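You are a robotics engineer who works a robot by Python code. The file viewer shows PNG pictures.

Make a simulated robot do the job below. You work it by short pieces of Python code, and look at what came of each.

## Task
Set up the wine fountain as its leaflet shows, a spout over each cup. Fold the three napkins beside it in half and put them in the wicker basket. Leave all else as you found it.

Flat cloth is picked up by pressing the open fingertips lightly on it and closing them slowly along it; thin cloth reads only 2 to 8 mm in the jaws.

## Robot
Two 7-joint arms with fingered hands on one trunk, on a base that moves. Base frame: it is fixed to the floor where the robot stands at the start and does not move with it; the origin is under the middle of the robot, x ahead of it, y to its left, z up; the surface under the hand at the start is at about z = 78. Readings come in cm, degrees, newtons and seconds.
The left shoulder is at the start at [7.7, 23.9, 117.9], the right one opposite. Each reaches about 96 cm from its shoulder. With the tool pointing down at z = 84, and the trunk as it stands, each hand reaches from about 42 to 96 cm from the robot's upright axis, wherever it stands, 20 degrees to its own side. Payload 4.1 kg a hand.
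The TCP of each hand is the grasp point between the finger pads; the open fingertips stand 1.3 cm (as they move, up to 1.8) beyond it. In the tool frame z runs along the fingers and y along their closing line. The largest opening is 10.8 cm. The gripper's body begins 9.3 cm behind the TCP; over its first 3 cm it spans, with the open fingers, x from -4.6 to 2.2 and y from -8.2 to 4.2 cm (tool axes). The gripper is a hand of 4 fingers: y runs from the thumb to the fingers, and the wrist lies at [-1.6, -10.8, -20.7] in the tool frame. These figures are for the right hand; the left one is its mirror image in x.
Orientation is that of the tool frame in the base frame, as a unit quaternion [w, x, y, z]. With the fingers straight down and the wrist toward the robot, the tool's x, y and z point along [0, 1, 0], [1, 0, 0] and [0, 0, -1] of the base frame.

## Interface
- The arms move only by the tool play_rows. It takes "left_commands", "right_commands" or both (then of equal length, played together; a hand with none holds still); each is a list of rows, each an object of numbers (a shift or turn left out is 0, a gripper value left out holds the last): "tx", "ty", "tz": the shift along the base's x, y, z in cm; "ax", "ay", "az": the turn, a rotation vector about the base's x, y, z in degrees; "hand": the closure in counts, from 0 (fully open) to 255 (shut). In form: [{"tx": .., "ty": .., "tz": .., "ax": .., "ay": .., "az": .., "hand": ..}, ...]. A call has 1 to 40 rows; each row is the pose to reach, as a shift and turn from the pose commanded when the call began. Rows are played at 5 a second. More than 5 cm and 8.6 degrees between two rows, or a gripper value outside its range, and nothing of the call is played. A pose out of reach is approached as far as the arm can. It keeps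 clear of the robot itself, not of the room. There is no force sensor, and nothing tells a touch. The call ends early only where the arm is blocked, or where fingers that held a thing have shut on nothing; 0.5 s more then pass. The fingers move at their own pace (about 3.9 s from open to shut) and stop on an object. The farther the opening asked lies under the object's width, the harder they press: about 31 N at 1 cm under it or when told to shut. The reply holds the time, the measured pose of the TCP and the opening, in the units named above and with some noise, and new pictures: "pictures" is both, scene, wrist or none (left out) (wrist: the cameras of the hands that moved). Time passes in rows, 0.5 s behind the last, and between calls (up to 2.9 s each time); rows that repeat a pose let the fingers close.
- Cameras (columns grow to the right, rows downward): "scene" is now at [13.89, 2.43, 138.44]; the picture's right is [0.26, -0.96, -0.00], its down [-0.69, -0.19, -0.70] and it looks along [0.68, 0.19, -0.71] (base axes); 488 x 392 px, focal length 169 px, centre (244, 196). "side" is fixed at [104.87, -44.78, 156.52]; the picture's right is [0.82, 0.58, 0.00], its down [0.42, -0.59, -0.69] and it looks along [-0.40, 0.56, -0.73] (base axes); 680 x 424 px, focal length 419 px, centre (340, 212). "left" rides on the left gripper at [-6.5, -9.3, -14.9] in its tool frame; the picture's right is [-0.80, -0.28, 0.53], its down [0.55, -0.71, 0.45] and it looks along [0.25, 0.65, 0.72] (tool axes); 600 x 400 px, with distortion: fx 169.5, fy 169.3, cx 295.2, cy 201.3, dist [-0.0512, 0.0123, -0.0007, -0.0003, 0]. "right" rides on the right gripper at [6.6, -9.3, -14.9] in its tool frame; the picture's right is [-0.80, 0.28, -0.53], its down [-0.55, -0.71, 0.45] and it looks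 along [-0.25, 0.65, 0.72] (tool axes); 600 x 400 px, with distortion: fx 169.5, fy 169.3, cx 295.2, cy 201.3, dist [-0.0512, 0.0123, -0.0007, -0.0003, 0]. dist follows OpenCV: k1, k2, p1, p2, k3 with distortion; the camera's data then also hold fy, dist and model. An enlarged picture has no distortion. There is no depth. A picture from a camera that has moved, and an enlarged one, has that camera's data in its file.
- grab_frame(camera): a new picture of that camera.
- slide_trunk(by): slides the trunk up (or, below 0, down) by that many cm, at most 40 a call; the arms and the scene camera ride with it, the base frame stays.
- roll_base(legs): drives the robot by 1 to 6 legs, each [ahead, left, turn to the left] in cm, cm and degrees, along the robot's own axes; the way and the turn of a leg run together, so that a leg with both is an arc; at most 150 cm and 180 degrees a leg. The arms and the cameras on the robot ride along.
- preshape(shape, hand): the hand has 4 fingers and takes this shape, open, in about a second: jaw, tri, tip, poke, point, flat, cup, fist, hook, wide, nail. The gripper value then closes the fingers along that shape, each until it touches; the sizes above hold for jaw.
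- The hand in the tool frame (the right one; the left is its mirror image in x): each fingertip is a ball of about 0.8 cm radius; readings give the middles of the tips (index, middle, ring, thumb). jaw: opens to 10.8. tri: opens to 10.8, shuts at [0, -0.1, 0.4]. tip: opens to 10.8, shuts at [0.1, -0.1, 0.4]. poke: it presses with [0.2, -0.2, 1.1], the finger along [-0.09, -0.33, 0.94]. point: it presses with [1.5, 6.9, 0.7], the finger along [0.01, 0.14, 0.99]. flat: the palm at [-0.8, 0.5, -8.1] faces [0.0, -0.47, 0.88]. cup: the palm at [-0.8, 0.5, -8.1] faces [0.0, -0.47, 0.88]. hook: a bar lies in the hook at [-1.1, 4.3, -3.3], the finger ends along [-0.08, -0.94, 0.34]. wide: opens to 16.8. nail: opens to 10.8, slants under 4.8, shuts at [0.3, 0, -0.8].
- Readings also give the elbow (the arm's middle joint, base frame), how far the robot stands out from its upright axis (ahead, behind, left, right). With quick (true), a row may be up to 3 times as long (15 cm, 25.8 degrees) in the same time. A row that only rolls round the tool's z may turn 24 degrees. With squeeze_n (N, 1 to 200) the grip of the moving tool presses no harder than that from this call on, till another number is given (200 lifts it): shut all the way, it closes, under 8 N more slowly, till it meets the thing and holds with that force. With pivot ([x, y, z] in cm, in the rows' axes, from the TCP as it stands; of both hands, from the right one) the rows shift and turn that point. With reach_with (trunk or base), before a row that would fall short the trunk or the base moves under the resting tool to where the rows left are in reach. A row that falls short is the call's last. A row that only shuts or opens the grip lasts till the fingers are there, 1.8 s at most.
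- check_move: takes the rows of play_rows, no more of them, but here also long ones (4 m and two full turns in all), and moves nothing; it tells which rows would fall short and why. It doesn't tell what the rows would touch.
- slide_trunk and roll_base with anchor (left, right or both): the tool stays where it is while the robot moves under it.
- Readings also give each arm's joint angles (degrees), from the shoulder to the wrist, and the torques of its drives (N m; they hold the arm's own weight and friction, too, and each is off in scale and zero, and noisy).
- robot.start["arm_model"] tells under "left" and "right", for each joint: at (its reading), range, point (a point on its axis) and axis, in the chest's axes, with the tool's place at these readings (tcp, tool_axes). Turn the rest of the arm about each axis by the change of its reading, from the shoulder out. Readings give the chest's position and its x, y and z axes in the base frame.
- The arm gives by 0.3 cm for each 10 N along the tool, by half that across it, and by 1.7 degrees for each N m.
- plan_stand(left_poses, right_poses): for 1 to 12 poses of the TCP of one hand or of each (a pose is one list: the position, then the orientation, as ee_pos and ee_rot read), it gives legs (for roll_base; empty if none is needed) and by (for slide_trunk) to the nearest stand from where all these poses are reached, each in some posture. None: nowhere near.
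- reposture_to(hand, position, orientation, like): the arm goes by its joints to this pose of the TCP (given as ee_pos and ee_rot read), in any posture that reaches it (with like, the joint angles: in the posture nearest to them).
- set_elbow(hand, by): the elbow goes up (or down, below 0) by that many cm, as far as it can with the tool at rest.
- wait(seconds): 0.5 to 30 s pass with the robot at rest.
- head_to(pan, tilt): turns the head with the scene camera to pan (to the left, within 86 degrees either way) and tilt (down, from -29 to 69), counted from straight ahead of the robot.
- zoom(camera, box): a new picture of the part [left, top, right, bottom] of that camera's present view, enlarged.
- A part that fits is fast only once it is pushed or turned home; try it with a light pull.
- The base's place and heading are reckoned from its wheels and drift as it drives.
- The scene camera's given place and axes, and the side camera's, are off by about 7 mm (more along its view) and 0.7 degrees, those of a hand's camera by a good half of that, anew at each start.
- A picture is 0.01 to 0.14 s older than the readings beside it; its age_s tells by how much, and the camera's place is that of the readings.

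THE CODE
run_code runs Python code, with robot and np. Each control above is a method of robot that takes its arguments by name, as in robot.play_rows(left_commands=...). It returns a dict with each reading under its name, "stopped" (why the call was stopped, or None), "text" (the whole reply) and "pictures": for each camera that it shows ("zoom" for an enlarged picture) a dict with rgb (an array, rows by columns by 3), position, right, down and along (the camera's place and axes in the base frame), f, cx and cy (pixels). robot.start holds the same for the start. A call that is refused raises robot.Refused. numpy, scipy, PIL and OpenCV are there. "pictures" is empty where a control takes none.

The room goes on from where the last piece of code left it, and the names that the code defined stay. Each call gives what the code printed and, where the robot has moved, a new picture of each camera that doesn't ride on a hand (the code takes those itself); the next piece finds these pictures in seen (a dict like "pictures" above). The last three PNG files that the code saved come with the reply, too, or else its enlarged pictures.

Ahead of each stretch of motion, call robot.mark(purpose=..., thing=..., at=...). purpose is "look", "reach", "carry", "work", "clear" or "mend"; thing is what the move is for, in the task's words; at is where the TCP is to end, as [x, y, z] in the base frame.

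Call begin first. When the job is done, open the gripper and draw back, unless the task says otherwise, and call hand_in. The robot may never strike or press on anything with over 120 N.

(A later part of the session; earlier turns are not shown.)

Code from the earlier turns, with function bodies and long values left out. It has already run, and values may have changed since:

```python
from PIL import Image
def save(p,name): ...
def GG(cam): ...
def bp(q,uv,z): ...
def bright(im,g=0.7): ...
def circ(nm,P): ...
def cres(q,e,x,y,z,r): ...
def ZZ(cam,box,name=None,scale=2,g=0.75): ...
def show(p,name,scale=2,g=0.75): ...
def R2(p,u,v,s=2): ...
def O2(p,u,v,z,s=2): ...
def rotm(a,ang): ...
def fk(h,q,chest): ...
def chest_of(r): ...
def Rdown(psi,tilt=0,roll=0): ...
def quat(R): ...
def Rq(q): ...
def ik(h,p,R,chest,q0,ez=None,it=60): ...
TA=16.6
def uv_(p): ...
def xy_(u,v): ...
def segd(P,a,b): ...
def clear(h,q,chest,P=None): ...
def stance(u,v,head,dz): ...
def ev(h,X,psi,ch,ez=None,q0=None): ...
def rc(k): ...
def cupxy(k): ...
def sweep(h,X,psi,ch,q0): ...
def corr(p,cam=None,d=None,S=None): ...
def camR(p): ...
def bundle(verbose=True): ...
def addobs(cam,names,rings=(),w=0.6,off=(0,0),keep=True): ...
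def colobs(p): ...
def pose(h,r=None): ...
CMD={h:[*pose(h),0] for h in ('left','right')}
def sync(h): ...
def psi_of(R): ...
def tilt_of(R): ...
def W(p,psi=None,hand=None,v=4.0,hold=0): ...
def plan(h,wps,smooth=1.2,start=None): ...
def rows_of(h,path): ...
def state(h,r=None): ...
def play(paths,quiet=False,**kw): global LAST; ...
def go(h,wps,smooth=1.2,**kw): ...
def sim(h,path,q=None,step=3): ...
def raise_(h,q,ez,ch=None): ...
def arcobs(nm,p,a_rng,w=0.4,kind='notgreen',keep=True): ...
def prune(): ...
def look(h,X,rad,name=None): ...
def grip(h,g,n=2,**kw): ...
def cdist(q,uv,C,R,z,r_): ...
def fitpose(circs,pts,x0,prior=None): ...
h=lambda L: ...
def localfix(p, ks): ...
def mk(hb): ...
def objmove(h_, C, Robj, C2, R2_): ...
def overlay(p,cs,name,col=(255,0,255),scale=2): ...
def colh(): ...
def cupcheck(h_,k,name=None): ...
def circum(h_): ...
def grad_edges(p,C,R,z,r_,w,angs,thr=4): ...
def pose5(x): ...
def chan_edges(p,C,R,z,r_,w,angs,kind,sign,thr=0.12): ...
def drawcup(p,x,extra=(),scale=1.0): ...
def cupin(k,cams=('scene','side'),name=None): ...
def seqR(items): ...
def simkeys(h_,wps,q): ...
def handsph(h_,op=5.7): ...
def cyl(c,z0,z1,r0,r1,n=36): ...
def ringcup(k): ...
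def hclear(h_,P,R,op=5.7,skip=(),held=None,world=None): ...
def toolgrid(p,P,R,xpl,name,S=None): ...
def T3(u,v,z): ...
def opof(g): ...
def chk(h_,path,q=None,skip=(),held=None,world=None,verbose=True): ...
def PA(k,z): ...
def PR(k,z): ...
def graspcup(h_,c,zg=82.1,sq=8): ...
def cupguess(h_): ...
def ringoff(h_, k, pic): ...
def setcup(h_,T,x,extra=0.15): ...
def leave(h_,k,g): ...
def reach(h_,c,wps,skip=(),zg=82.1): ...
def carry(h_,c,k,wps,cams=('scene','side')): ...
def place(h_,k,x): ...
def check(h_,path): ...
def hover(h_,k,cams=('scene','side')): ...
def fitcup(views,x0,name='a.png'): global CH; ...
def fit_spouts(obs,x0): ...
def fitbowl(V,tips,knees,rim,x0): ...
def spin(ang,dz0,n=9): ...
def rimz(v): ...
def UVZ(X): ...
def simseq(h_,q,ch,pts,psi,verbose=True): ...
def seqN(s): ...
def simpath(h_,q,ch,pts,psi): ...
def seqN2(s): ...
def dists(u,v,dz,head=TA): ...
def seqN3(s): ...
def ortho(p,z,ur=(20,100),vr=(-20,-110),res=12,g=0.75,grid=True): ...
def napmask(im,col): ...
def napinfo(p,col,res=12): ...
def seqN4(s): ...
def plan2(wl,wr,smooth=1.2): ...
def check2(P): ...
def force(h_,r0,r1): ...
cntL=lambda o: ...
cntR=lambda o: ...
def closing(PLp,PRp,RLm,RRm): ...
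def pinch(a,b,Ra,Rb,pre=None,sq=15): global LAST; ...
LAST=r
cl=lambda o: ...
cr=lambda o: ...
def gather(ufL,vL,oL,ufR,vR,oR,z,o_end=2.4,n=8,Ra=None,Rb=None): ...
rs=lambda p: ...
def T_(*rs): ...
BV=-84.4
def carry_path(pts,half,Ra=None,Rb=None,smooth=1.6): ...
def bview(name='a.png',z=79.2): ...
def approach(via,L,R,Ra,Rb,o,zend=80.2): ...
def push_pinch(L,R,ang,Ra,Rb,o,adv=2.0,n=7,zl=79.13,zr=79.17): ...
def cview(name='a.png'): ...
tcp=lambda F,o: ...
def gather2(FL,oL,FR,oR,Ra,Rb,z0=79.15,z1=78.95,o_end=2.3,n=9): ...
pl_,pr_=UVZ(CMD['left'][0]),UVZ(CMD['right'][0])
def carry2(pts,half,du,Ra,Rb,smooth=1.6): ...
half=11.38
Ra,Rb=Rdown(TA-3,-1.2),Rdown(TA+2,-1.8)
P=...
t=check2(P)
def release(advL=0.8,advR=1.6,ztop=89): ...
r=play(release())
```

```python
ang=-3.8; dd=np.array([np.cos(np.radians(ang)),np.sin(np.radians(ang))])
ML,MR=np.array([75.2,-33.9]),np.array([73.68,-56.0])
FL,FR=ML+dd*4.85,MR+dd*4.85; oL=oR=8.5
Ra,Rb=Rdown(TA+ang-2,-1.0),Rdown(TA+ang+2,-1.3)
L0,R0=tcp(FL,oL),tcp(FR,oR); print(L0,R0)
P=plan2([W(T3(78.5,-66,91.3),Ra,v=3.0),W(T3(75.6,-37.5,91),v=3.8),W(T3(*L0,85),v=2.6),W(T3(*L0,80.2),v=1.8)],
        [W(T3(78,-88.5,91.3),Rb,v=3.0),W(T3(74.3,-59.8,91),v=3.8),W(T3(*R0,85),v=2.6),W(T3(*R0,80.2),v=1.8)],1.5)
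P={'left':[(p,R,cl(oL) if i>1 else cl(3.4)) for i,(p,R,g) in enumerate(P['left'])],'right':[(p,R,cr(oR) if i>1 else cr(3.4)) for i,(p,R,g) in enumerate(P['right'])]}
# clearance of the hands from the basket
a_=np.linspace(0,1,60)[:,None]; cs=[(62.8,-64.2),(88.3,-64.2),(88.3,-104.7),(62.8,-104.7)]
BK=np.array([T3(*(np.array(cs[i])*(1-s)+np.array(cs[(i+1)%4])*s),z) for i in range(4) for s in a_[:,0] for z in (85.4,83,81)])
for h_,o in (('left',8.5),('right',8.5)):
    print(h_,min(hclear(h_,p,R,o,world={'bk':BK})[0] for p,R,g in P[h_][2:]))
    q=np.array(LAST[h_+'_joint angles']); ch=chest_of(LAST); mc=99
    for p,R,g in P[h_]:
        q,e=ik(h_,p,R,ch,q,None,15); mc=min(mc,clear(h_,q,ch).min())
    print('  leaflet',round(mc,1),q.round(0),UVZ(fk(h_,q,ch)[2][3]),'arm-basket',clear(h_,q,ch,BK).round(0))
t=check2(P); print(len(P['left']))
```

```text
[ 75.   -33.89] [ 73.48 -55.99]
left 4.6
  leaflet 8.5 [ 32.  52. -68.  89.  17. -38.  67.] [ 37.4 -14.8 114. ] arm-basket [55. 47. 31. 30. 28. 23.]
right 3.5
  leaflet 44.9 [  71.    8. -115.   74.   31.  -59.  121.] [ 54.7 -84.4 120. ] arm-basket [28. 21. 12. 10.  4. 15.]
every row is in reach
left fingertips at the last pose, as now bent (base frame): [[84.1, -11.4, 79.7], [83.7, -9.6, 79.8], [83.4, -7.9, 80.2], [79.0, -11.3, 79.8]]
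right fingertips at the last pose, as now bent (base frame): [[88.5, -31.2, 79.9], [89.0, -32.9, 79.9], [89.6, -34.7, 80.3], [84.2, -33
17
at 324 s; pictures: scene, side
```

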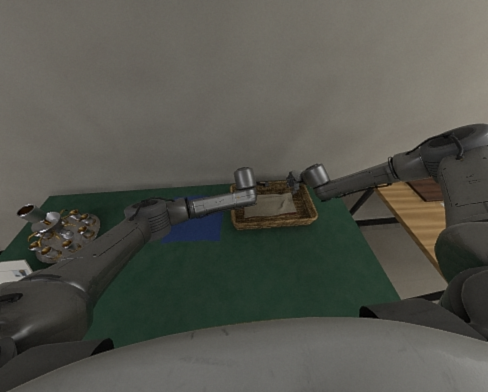

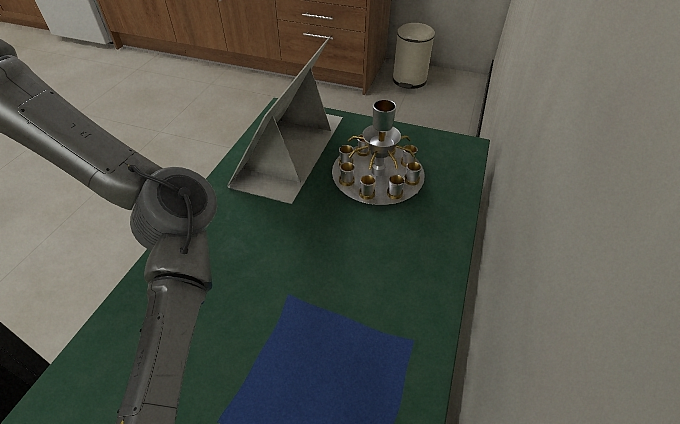

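```python
robot.mark(purpose='reach',thing='blue napkin',at=[float(x) for x in T3(*tcp(FR,0),79.1)])
r=play(P,squeeze_n=15); r1=r
def blview(name='a.png'):
    pL_=GG('left'); pR_=GG('right'); pC=ZZ('side',[190,270,437,424]); pS=ZZ('scene',[145,175,245,255])
    ims=[ortho(p,78.3,(57,92),(-26,-63),17,g=0.65) for p in (pC,pS,pL_,pR_)]
    save(np.vstack([np.hstack(ims[:2]),np.hstack(ims[2:])]),name)
blview()
```

```text
left t 328.2 pos [ 81.56 -10.96  80.15] err [ 0.    0.09 -0.05] psi 11.1 tilt [ 0.26 -0.95] open 8.68 
   q [32.3, 52.3, -67.5, 89.7, 16.5, -39.3, 67.4] elbow uvz [ 37. -14.] 114.0 clr [10.  8. 10. 27. 27. 37.] 
   tau [17.87, 10.13, 8.51, 3.72, -0.94, 0.36, -0.29] tips [[-0.94, 5.12, 0.44], [1.04, 5.12, 0.37], [2.76, 5.08, 0.06], [0.58, -5.11, 0.18]] stopped None
right t 328.2 pos [ 86.45 -32.63  80.31] err [0.04 0.03 0.11] psi 14.7 tilt [ 0.33 -1.26] open 8.42 
   q [70.8, 9.3, -113.8, 75.6, 29.4, -60.3, 120.6] elbow uvz [ 55. -85.] 120.0 clr [75. 68. 50. 49. 51. 45.] 
   tau [20.6, 3.82, 7.28, -1.05, -1.1, -0.46, 0.04] tips [[0.92, 4.96, 0.36], [-0.96, 4.96, 0.36], [-2.79, 5.01, 0.12], [-0.64, -5.02, 0.35]] stopped None
at 328 s; pictures: scene, side, a.png
```

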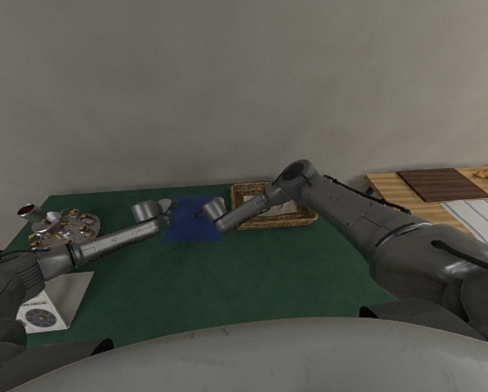

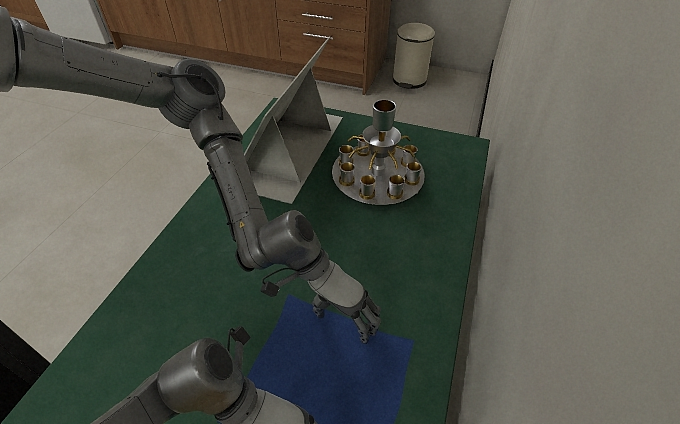

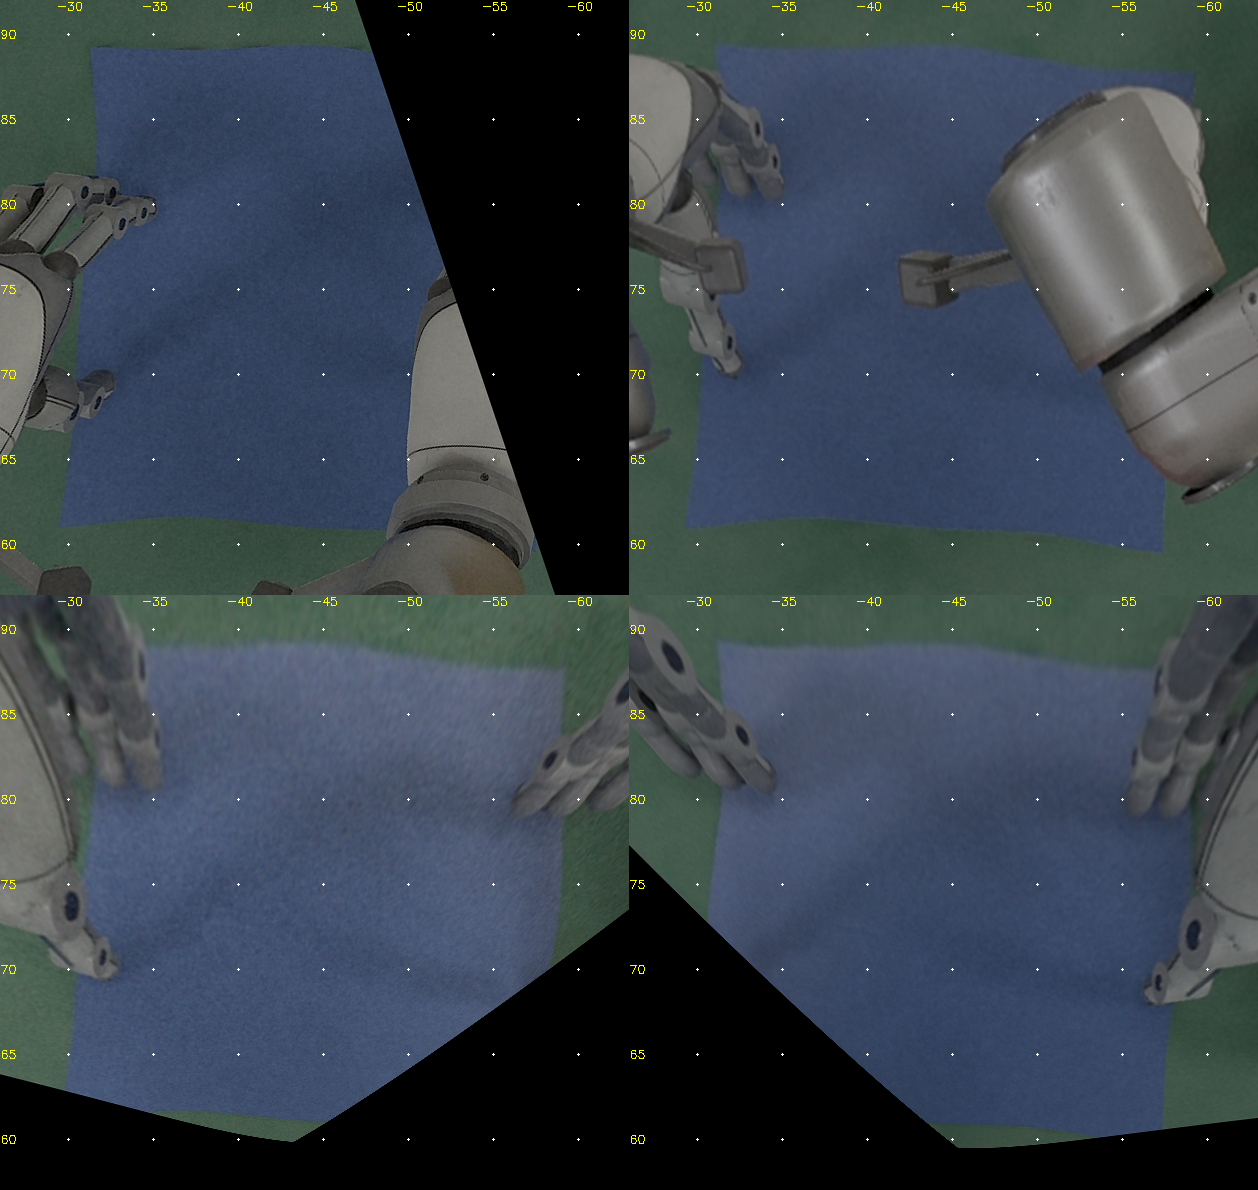

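```python
FR=FR+np.array([0.04,0.6])
Ra0,Rb0=Rdown(TA+ang-2,-1.6),Rdown(TA+ang+2,-0.9)
P={'left':[(T3(*tcp(FL,oL),z),Ra0,cl(oL)) for z in (79.8,79.4,79.13)],'right':[(T3(*tcp(FR,oR),z),Rb0,cr(oR)) for z in (79.8,79.4,79.1)]}
r=play(P)
for h_ in ('left','right'): print(force(h_,r1,r),UVZ(pose(h_)[0]))
```

```text
left t 329.3 pos [ 81.56 -10.99  79.27] err [0.   0.06 0.14] psi 10.7 tilt [ 0.31 -1.6 ] open 8.65 
   q [31.4, 51.4, -67.1, 88.1, 15.0, -37.7, 67.3] elbow uvz [ 37. -15.] 113.3 clr [10.  8. 10. 27. 27. 37.] 
   tau [16.1, 9.62, 6.86, 3.21, -0.56, 0.26, -0.27] tips [[-0.94, 5.12, 0.44], [1.04, 5.12, 0.37], [2.76, 5.08, 0.06], [0.58, -5.11, 0.18]] stopped None
right t 329.3 pos [ 86.31 -32.04  79.25] err [0.03 0.03 0.15] psi 14.7 tilt [ 0.26 -0.78] open 8.42 
   q [70.4, 7.4, -114.8, 72.5, 30.5, -58.6, 120.3] elbow uvz [ 54. -84.] 119.4 clr [74. 67. 50. 49. 50. 45.] 
   tau [19.66, 3.2, 6.31, -0.07, -0.68, -0.26, 0.03] tips [[0.92, 4.96, 0.36], [-0.96, 4.96, 0.36], [-2.79, 5.01, 0.12], [-0.64, -5.02, 0.35]] stopped None
[-0.2 -0.3 -3.4] [ 75.  -33.8  79.3]
[-2.1 -0.5 -0.8] [ 73.6 -55.4  79.2]
at 329 s; pictures: scene, side
```

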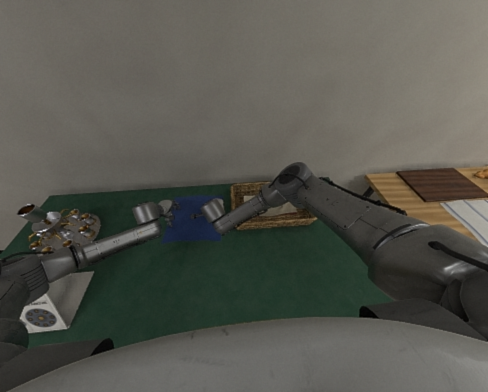

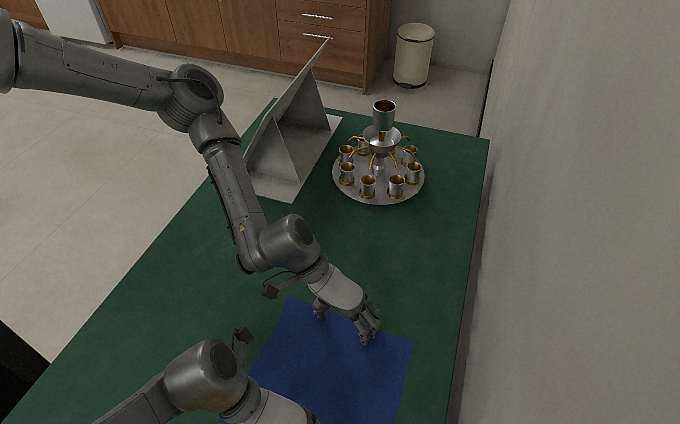

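```python
n=13; P={'left':[],'right':[]}
for i in range(1,n+1):
    s=i/n; o=8.5+(2.3-8.5)*s
    P['left'].append((T3(*tcp(FL,o),79.07-0.13*s),Rdown(TA+ang-2,-1.6+0.3*s),cl(o)))
    P['right'].append((T3(*tcp(FR,o),79.03-0.1*s),Rdown(TA+ang+2,-0.9-0.9*s),cr(o)))
r=play(P,squeeze_n=15)
if r['stopped']: sync('left'); sync('right')
for h_ in ('left','right'): print(force(h_,r1,r),UVZ(pose(h_)[0]))
blview(); ZZ('right',[0,40,210,180],'b.png'); ZZ('left',[390,40,600,180],'c.png')
```

```text
!! time_s: 331.0
left_ee_pos: [82.68, -10.77, 79.26]
left_ee_rot: [0.008, 0.638, 0.77, 0.01]
left_opening: 7.66
left_shape: jaw
left_fingertips: [[-0.85, 4.04, 0.47], [1.01, 3.78, 0.4], [2.73, 3.64, -0.02], [0.59, -5.22, 0.35]]
left_joint angles: [32.8, 50.4, -67.5, 86.2, 16.6, -37.3, 66.3]
left_joint torques: [17.66, 9.93, 8.51, 3.27, -1.07, 0.29, -0.23]
left_elbow: [40.6, -4.0, 113.3]
right_ee_pos: [87.55, -31.78, 79.33]
right_ee_rot: [0.006, 0.611, 0.791, 0.005]
right_opening: 6.93
right_shape: wide
right_fingertips: [[0.9, 3.81, 0.38], [-0.88, 3.79, 0.43], [-2.79, 3.86, 0.1], [-0.47, -4.7, 0.32]]
right_joint angles: [70.4, 7.1, -114.4, 70.1, 31.4, -57.3, 118.7]
right_joint torques: [20.57, 4.09, 6.77, -0.14, -1.14, -0.4, 0.09]
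right_elbow: [75.8, -64.5, 119.3]
left joints allow a turn about the tool's z of: [100.0, -50.0]
right joints allow a turn about the tool's z of: [50.0, -100.0]
trunk travel left (down, up): [-84.5, 9.5]
robot x, y, heading: [28.66, -59.39, 16.5]
stands out: [73.0, 29.0, 58.0, 31.0]
chest position: [29.12, -59.1, 133.8]
chest axes: [[0.9576, 0.288, -0.0039], [-0.288, 0.9576, -0.0017], [0.0032, 0.0027, 1.0]]
head pan, tilt: [-6.1, 50.1]
stopped in row 5 (right hand): the held thing left the tool; the commanded pose is now the measured one
left t 331.0 pos [ 82.68 -10.77  79.26] err [-1.9  -0.41  0.32] psi 10.7 tilt [ 0.3  -1.44] open 7.66 
   q [32.8, 50.4, -67.5, 86.2, 16.6, -37.3, 66.3] elbow uvz [ 38. -15.] 113.3 clr [10.  9. 10. 28. 28. 37.] 
   tau [17.66, 9.93, 8.51, 3.27, -1.07, 0.29, -0.23] tips [[-0.85, 4.04, 0.47], [1.01, 3.78, 0.4], [2.73, 3.64, -0.02], [0.59, -5.22, 0.35]] stopped stopped in row 5 (right hand): the held thing left the tool; the commanded pose is now the measured one
right t 331.0 pos [ 87.55 -31.78  79.33] err [-1.75 -0.39  0.4 ] psi 14.6 tilt [ 0.03 -0.89] open 6.93 
   q [70.4, 7.1, -114.4, 70.1, 31.4, -57.3, 118.7] elbow uvz [ 54. -83.] 119.3 clr [74. 67. 50. 49. 50. 45.] 
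   tau [20.57, 4.09, 6.77, -0.14, -1.14, -0.4, 0.09] tips [[0.9, 3.81, 0.38], [-0.88, 3.79, 0.43], [-2.79, 3.86, 0.1], [-0.47, -4.7, 0.32]] stopped stopped in row 5 (right hand): the held thing left the tool; the commanded pose is now the measured one
[ 1.8  0.1 -1.7] [ 76.2 -33.9  79.3]
[-1.  -0.3  0.8] [ 74.8 -55.5  79.3]
at 332 s; pictures: scene, side, a.png, b.png, c.png
```

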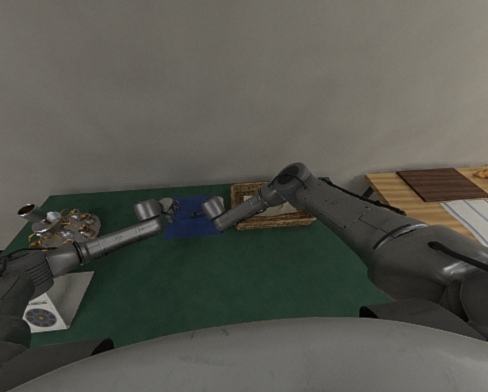

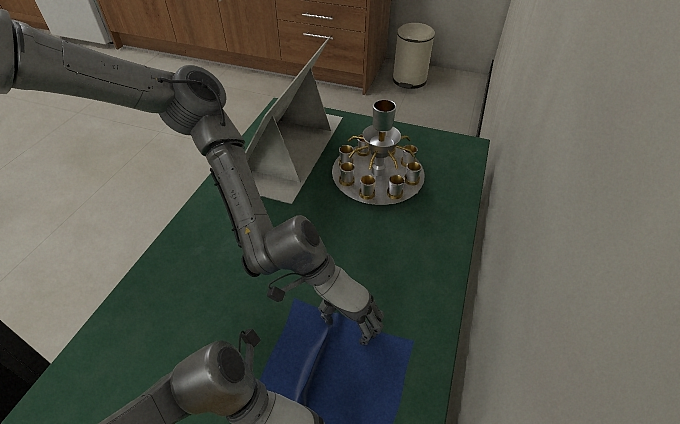

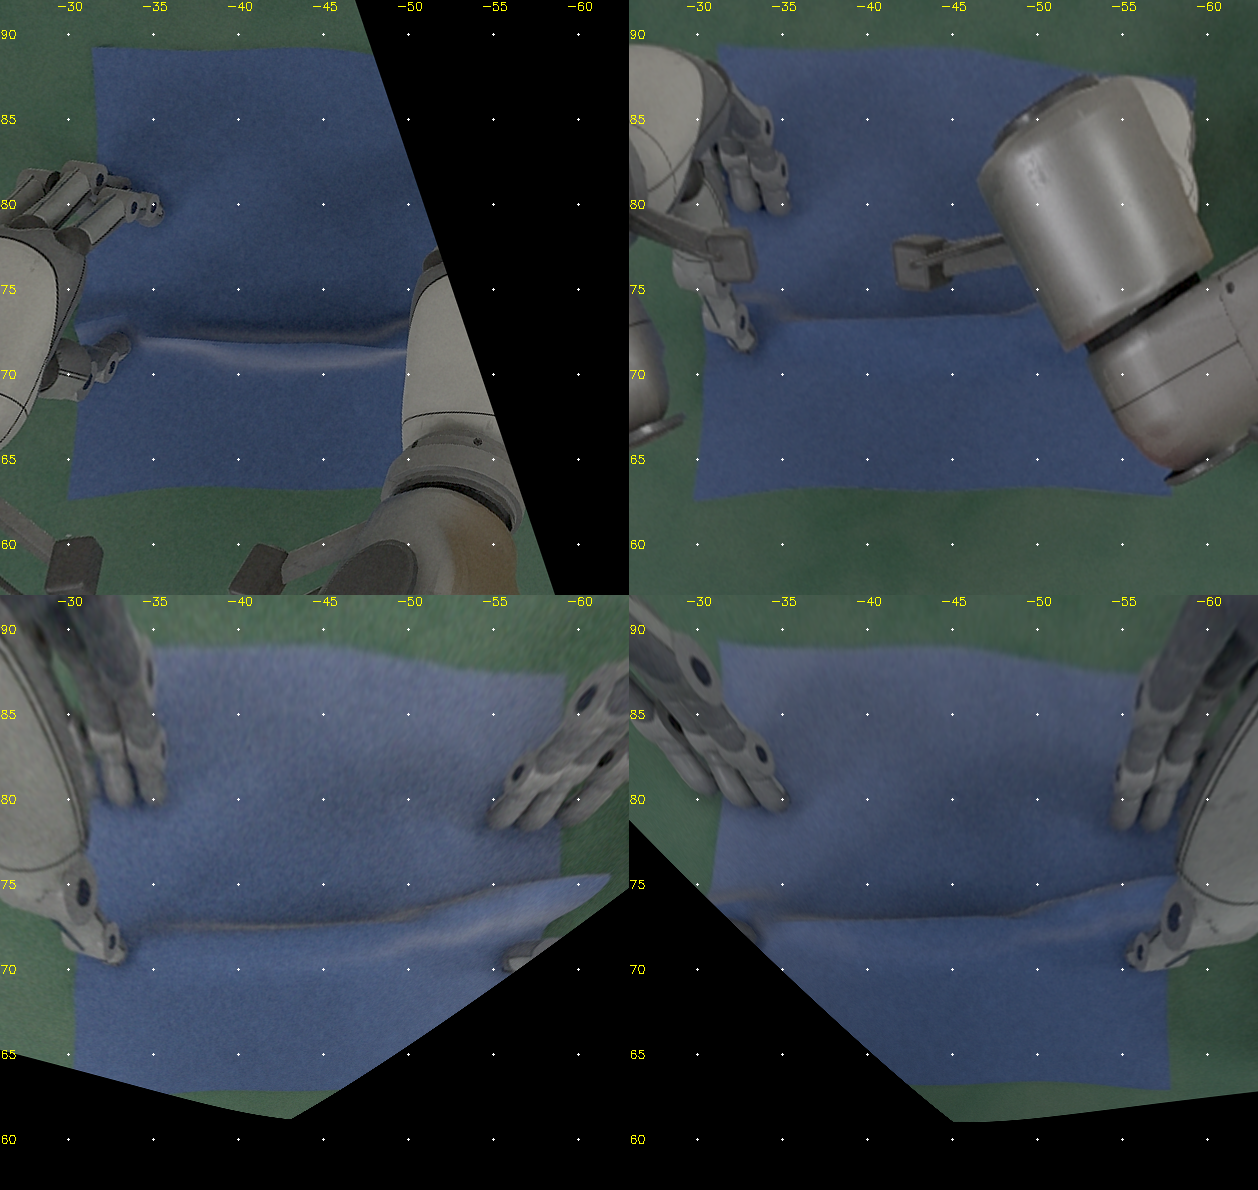

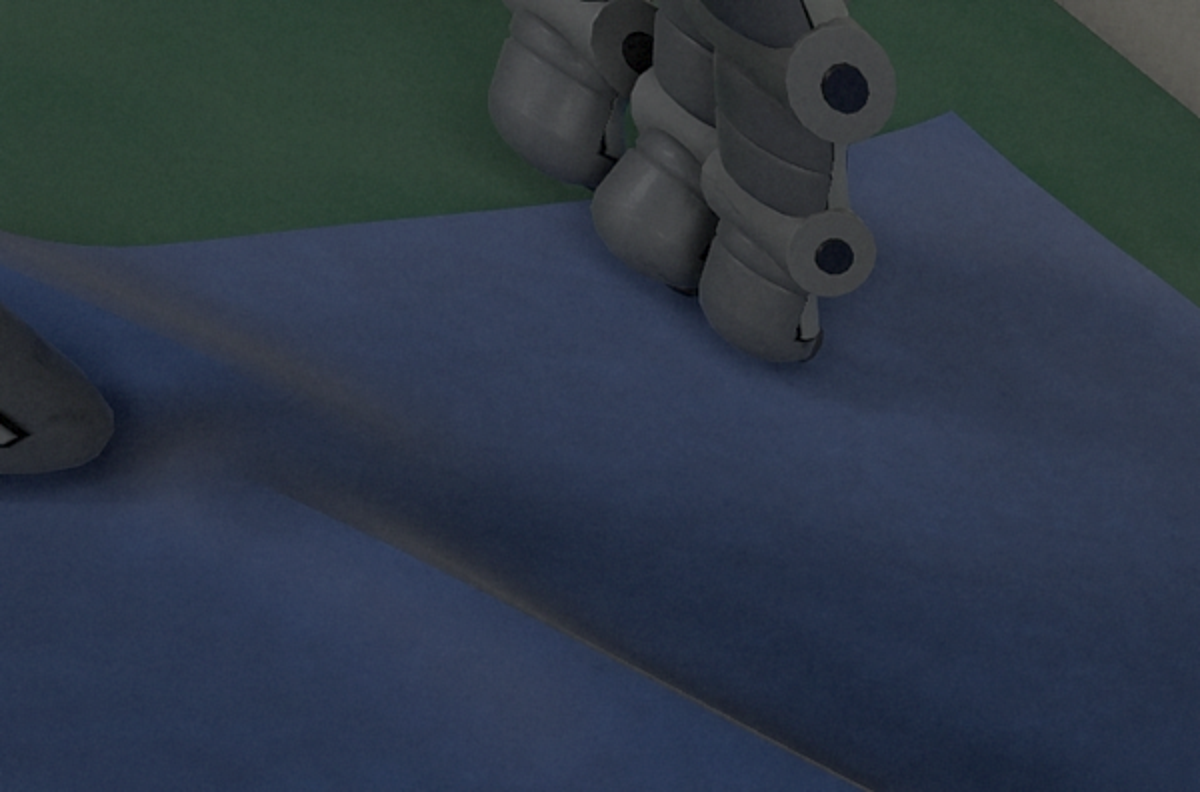

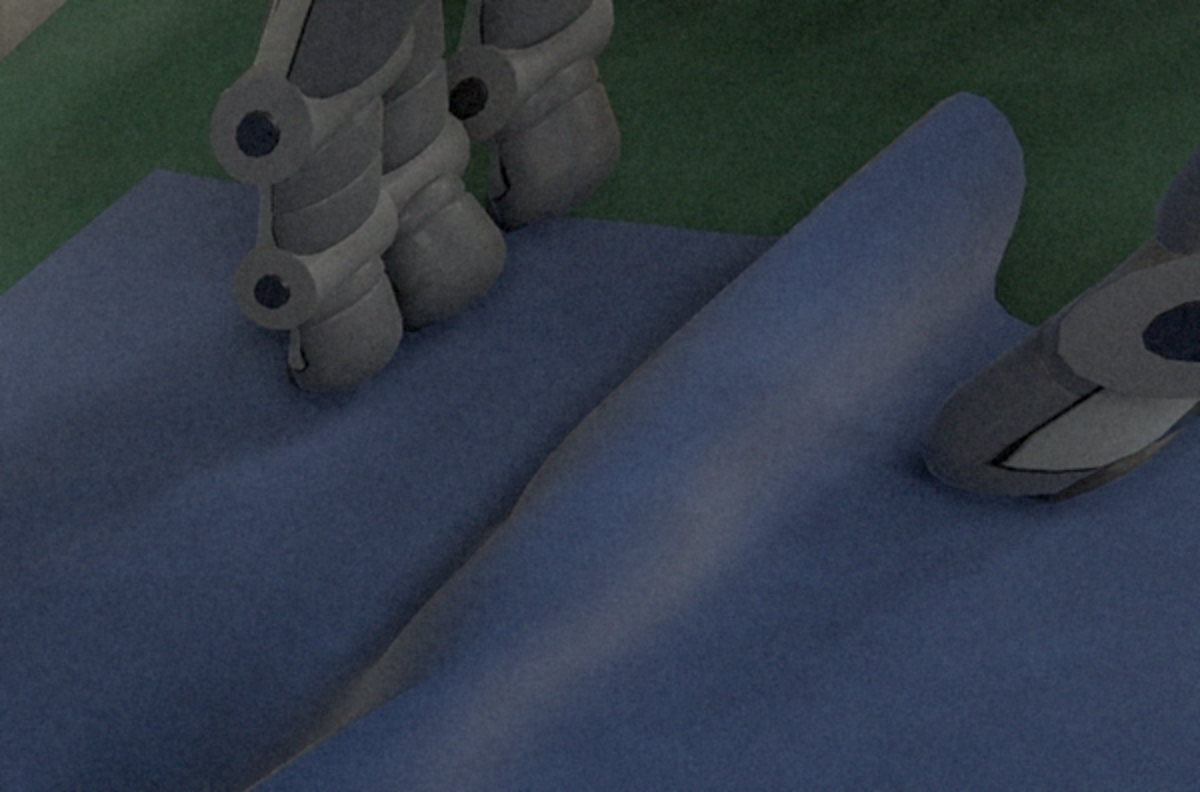

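```python
P={'left':[],'right':[]}
for i in range(5,n+1):
    s=i/n; o=8.5+(2.3-8.5)*s
    P['left'].append((T3(*tcp(FL,o),79.07-0.13*s),Rdown(TA+ang-2,-1.6+0.3*s),cl(o)))
    P['right'].append((T3(*tcp(FR,o),79.07-0.1*s),Rdown(TA+ang+2,-0.9-0.9*s),cr(o)))
r=play(P,squeeze_n=15)
if r['stopped']: sync('left'); sync('right')
for h_ in ('left','right'): print(force(h_,r1,r),UVZ(pose(h_)[0]))
blview(); ZZ('right',[0,40,210,180],'b.png'); ZZ('left',[390,40,600,180],'c.png')
```

```text
left t 334.0 pos [ 84.7  -10.35  79.09] err [0.12 0.01 0.15] psi 10.7 tilt [ 0.31 -1.6 ] open 1.82 
   q [34.9, 48.4, -67.9, 81.8, 18.8, -35.7, 64.5] elbow uvz [ 39. -17.] 113.1 clr [10.  9. 11. 29. 29. 38.] 
   tau [16.35, 8.99, 6.87, 2.98, -0.48, 0.03, -0.28] tips [[-0.87, 1.16, 0.21], [1.0, 1.35, 0.31], [2.71, 1.37, 0.02], [-0.3, -0.55, -0.07]] stopped None
right t 334.0 pos [ 89.28 -31.27  79.28] err [-0.02  0.12  0.31] psi 14.8 tilt [ 0.53 -1.57] open 2.41 
   q [69.9, 6.2, -114.0, 65.9, 31.4, -54.8, 116.9] elbow uvz [ 54. -83.] 118.9 clr [73. 66. 51. 50. 51. 46.] 
   tau [18.12, 4.37, 4.93, -0.91, -0.45, -0.18, 0.03] tips [[0.84, 1.67, 0.38], [-0.97, 2.08, 0.38], [-2.8, 1.74, 0.05], [0.05, -1.53, 0.16]] stopped None
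[ 1.4 -0.2 -5.1] [ 78.2 -34.1  79.1]
[ 1.9  0.4 -7.1] [ 76.6 -55.5  79.3]
at 335 s; pictures: scene, side, a.png, b.png, c.png
```

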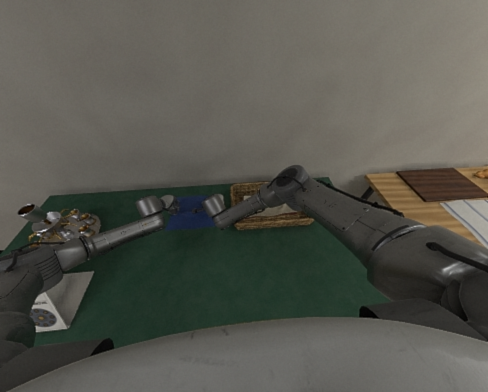

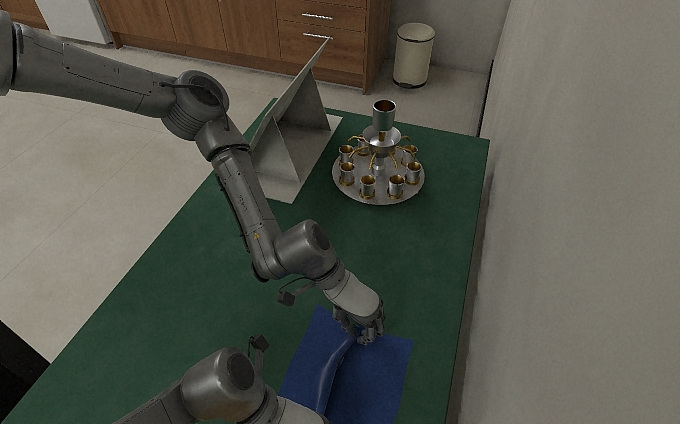

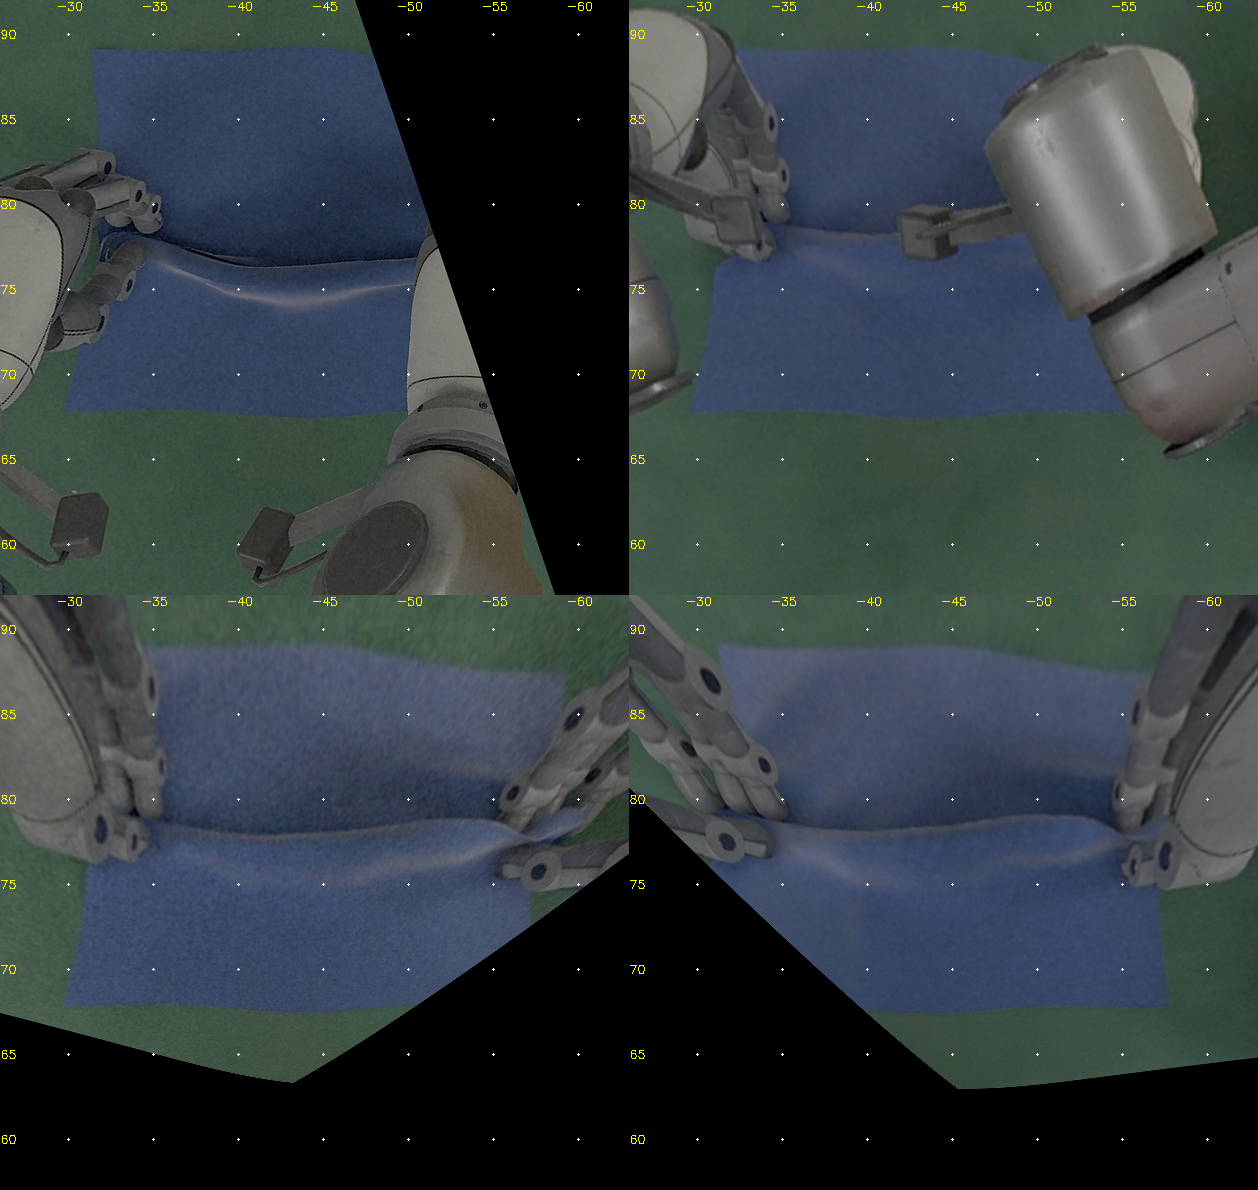

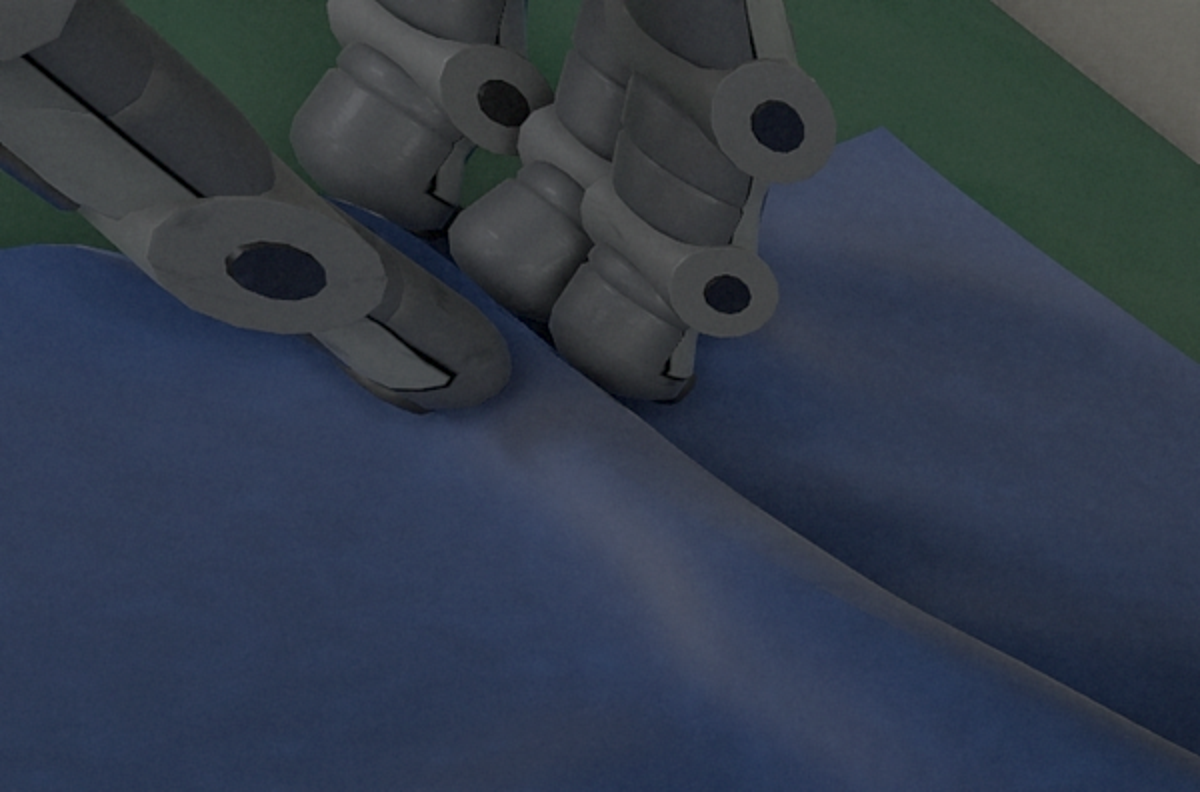

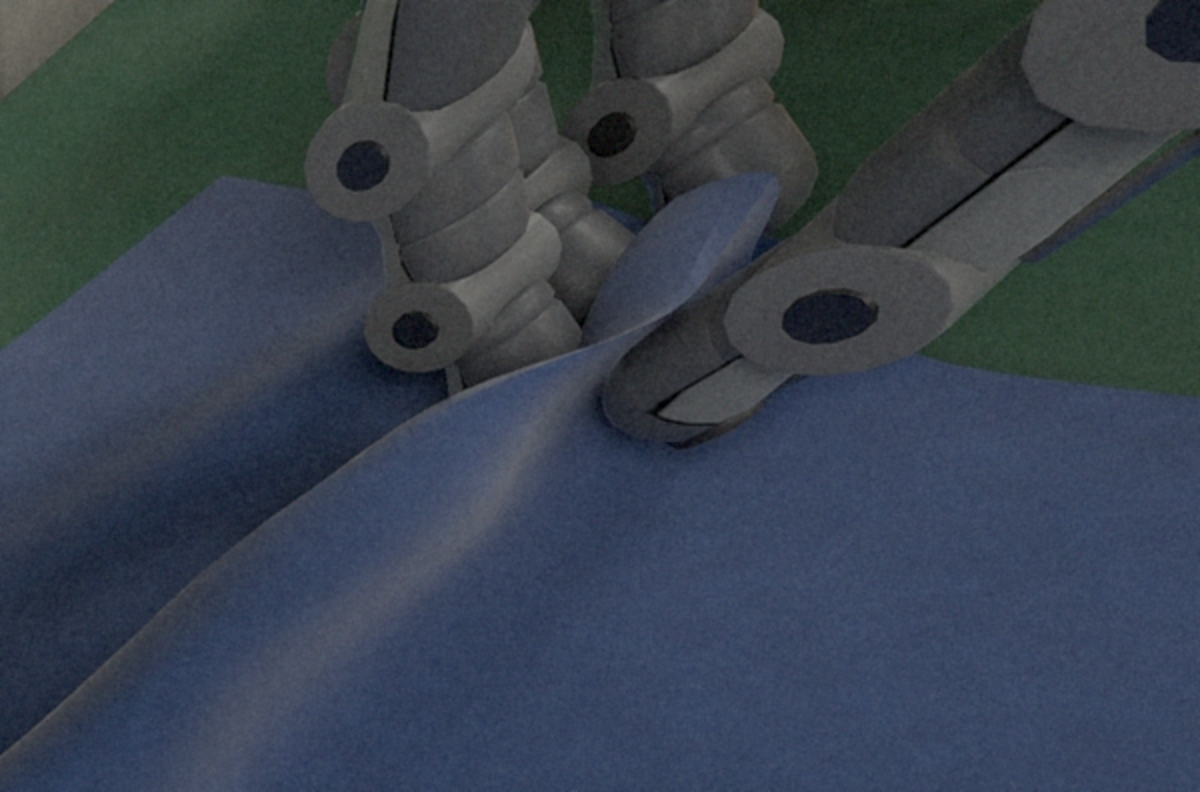

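```python
hr=ZZ('right',[40,55,150,128],'a.png'); hl=ZZ('left',[255,185,365,258],'b.png'); hd=ZZ('side',[300,300,413,371],'c.png')
```

```text
at 335 s; pictures: a.png, b.png, c.png
```

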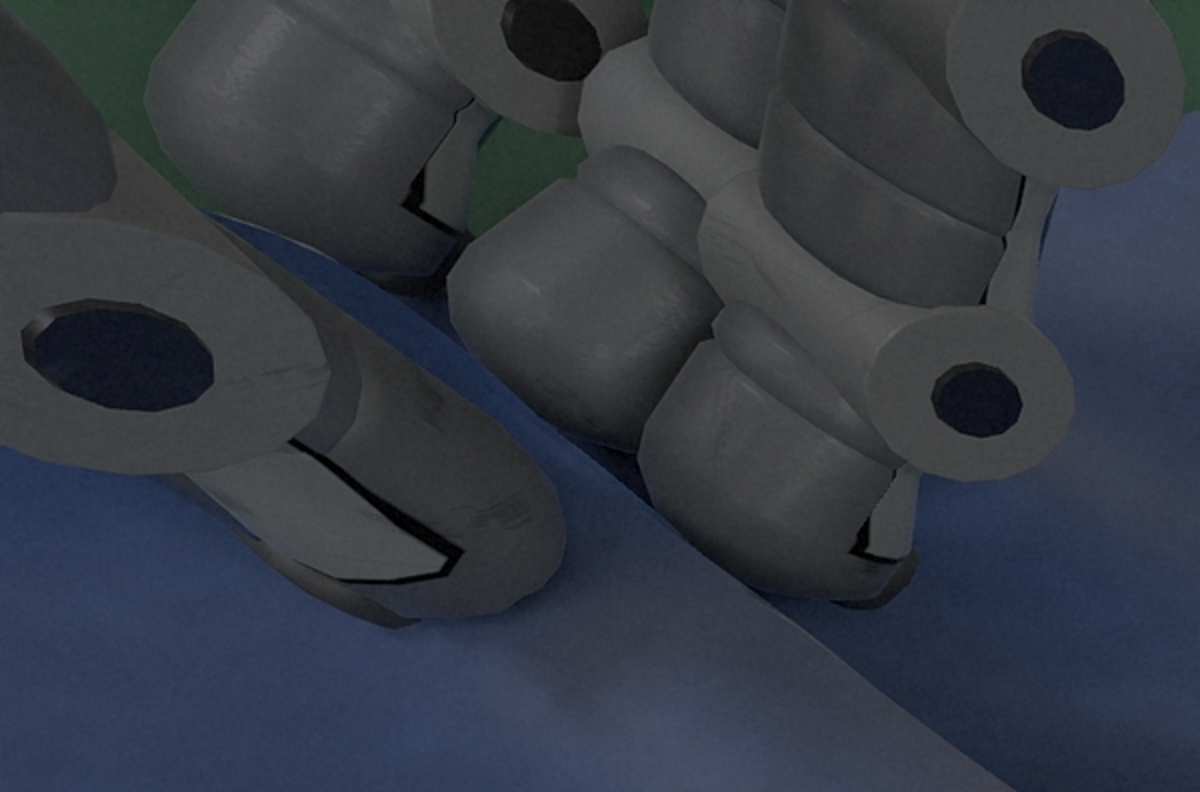

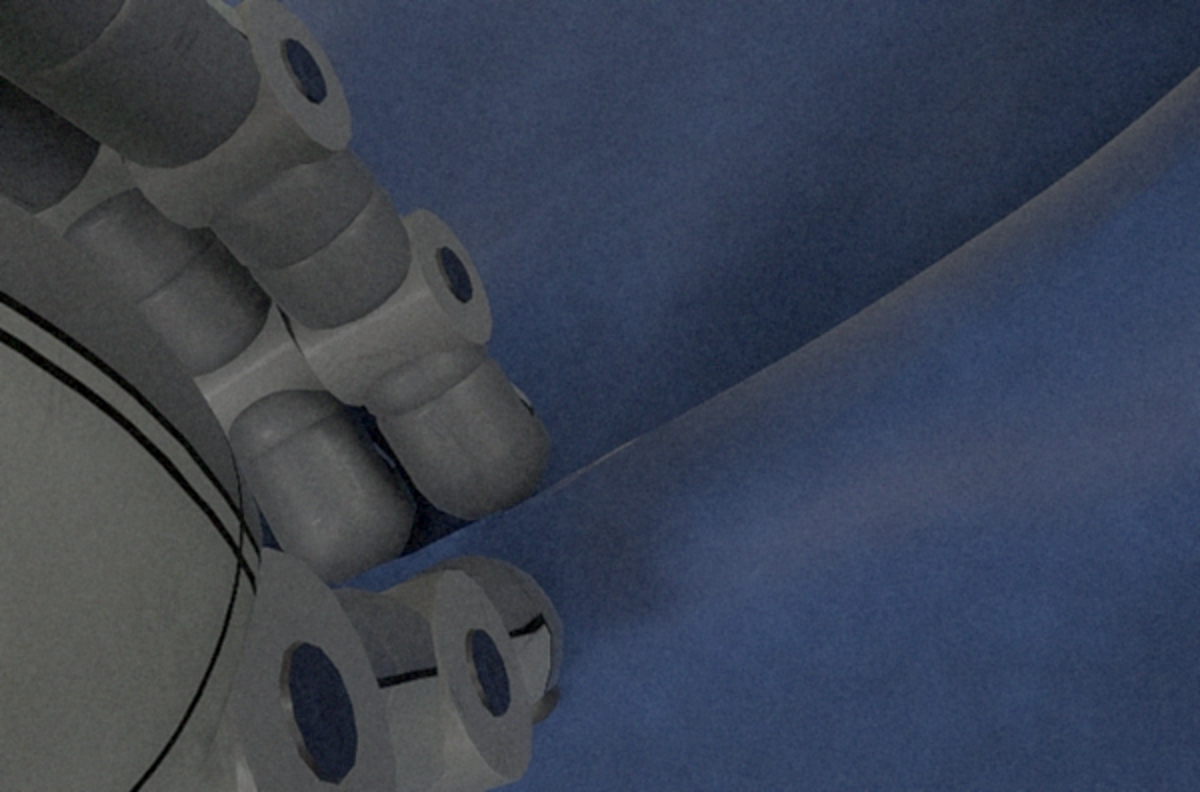

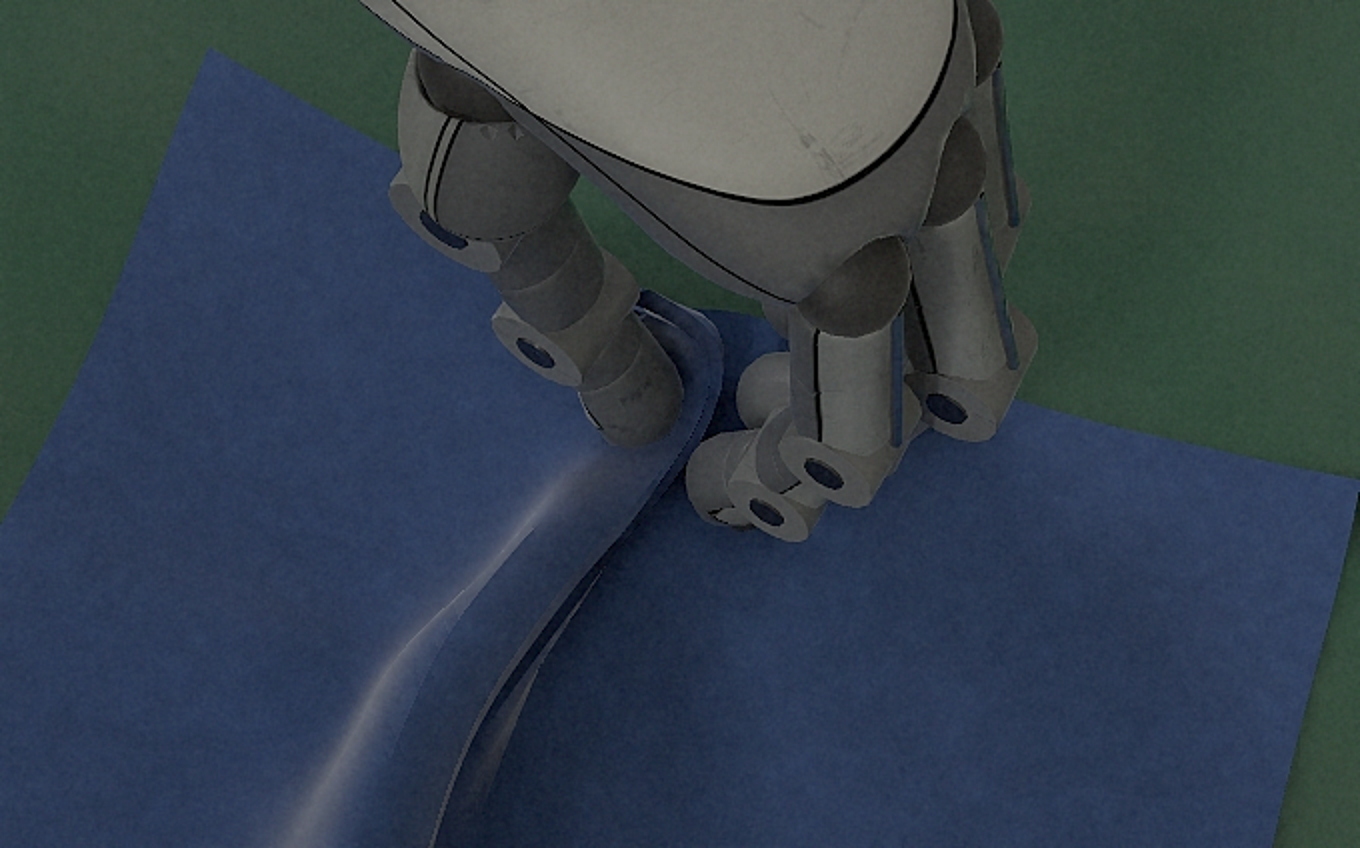

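```python
import inspect
a=look('left',CMD['left'][0],5); b=look('right',CMD['right'][0],5)
im=np.hstack([bright(a['rgb'],0.7),bright(b['rgb'],0.7)]); print(im.shape)
Image.fromarray(im).resize((int(im.shape[1]*1.3),int(im.shape[0]*1.3))).save('p.png')
blview('a.png')
```

```text
(396, 1200, 3)
at 335 s; pictures: p.png, a.png
```

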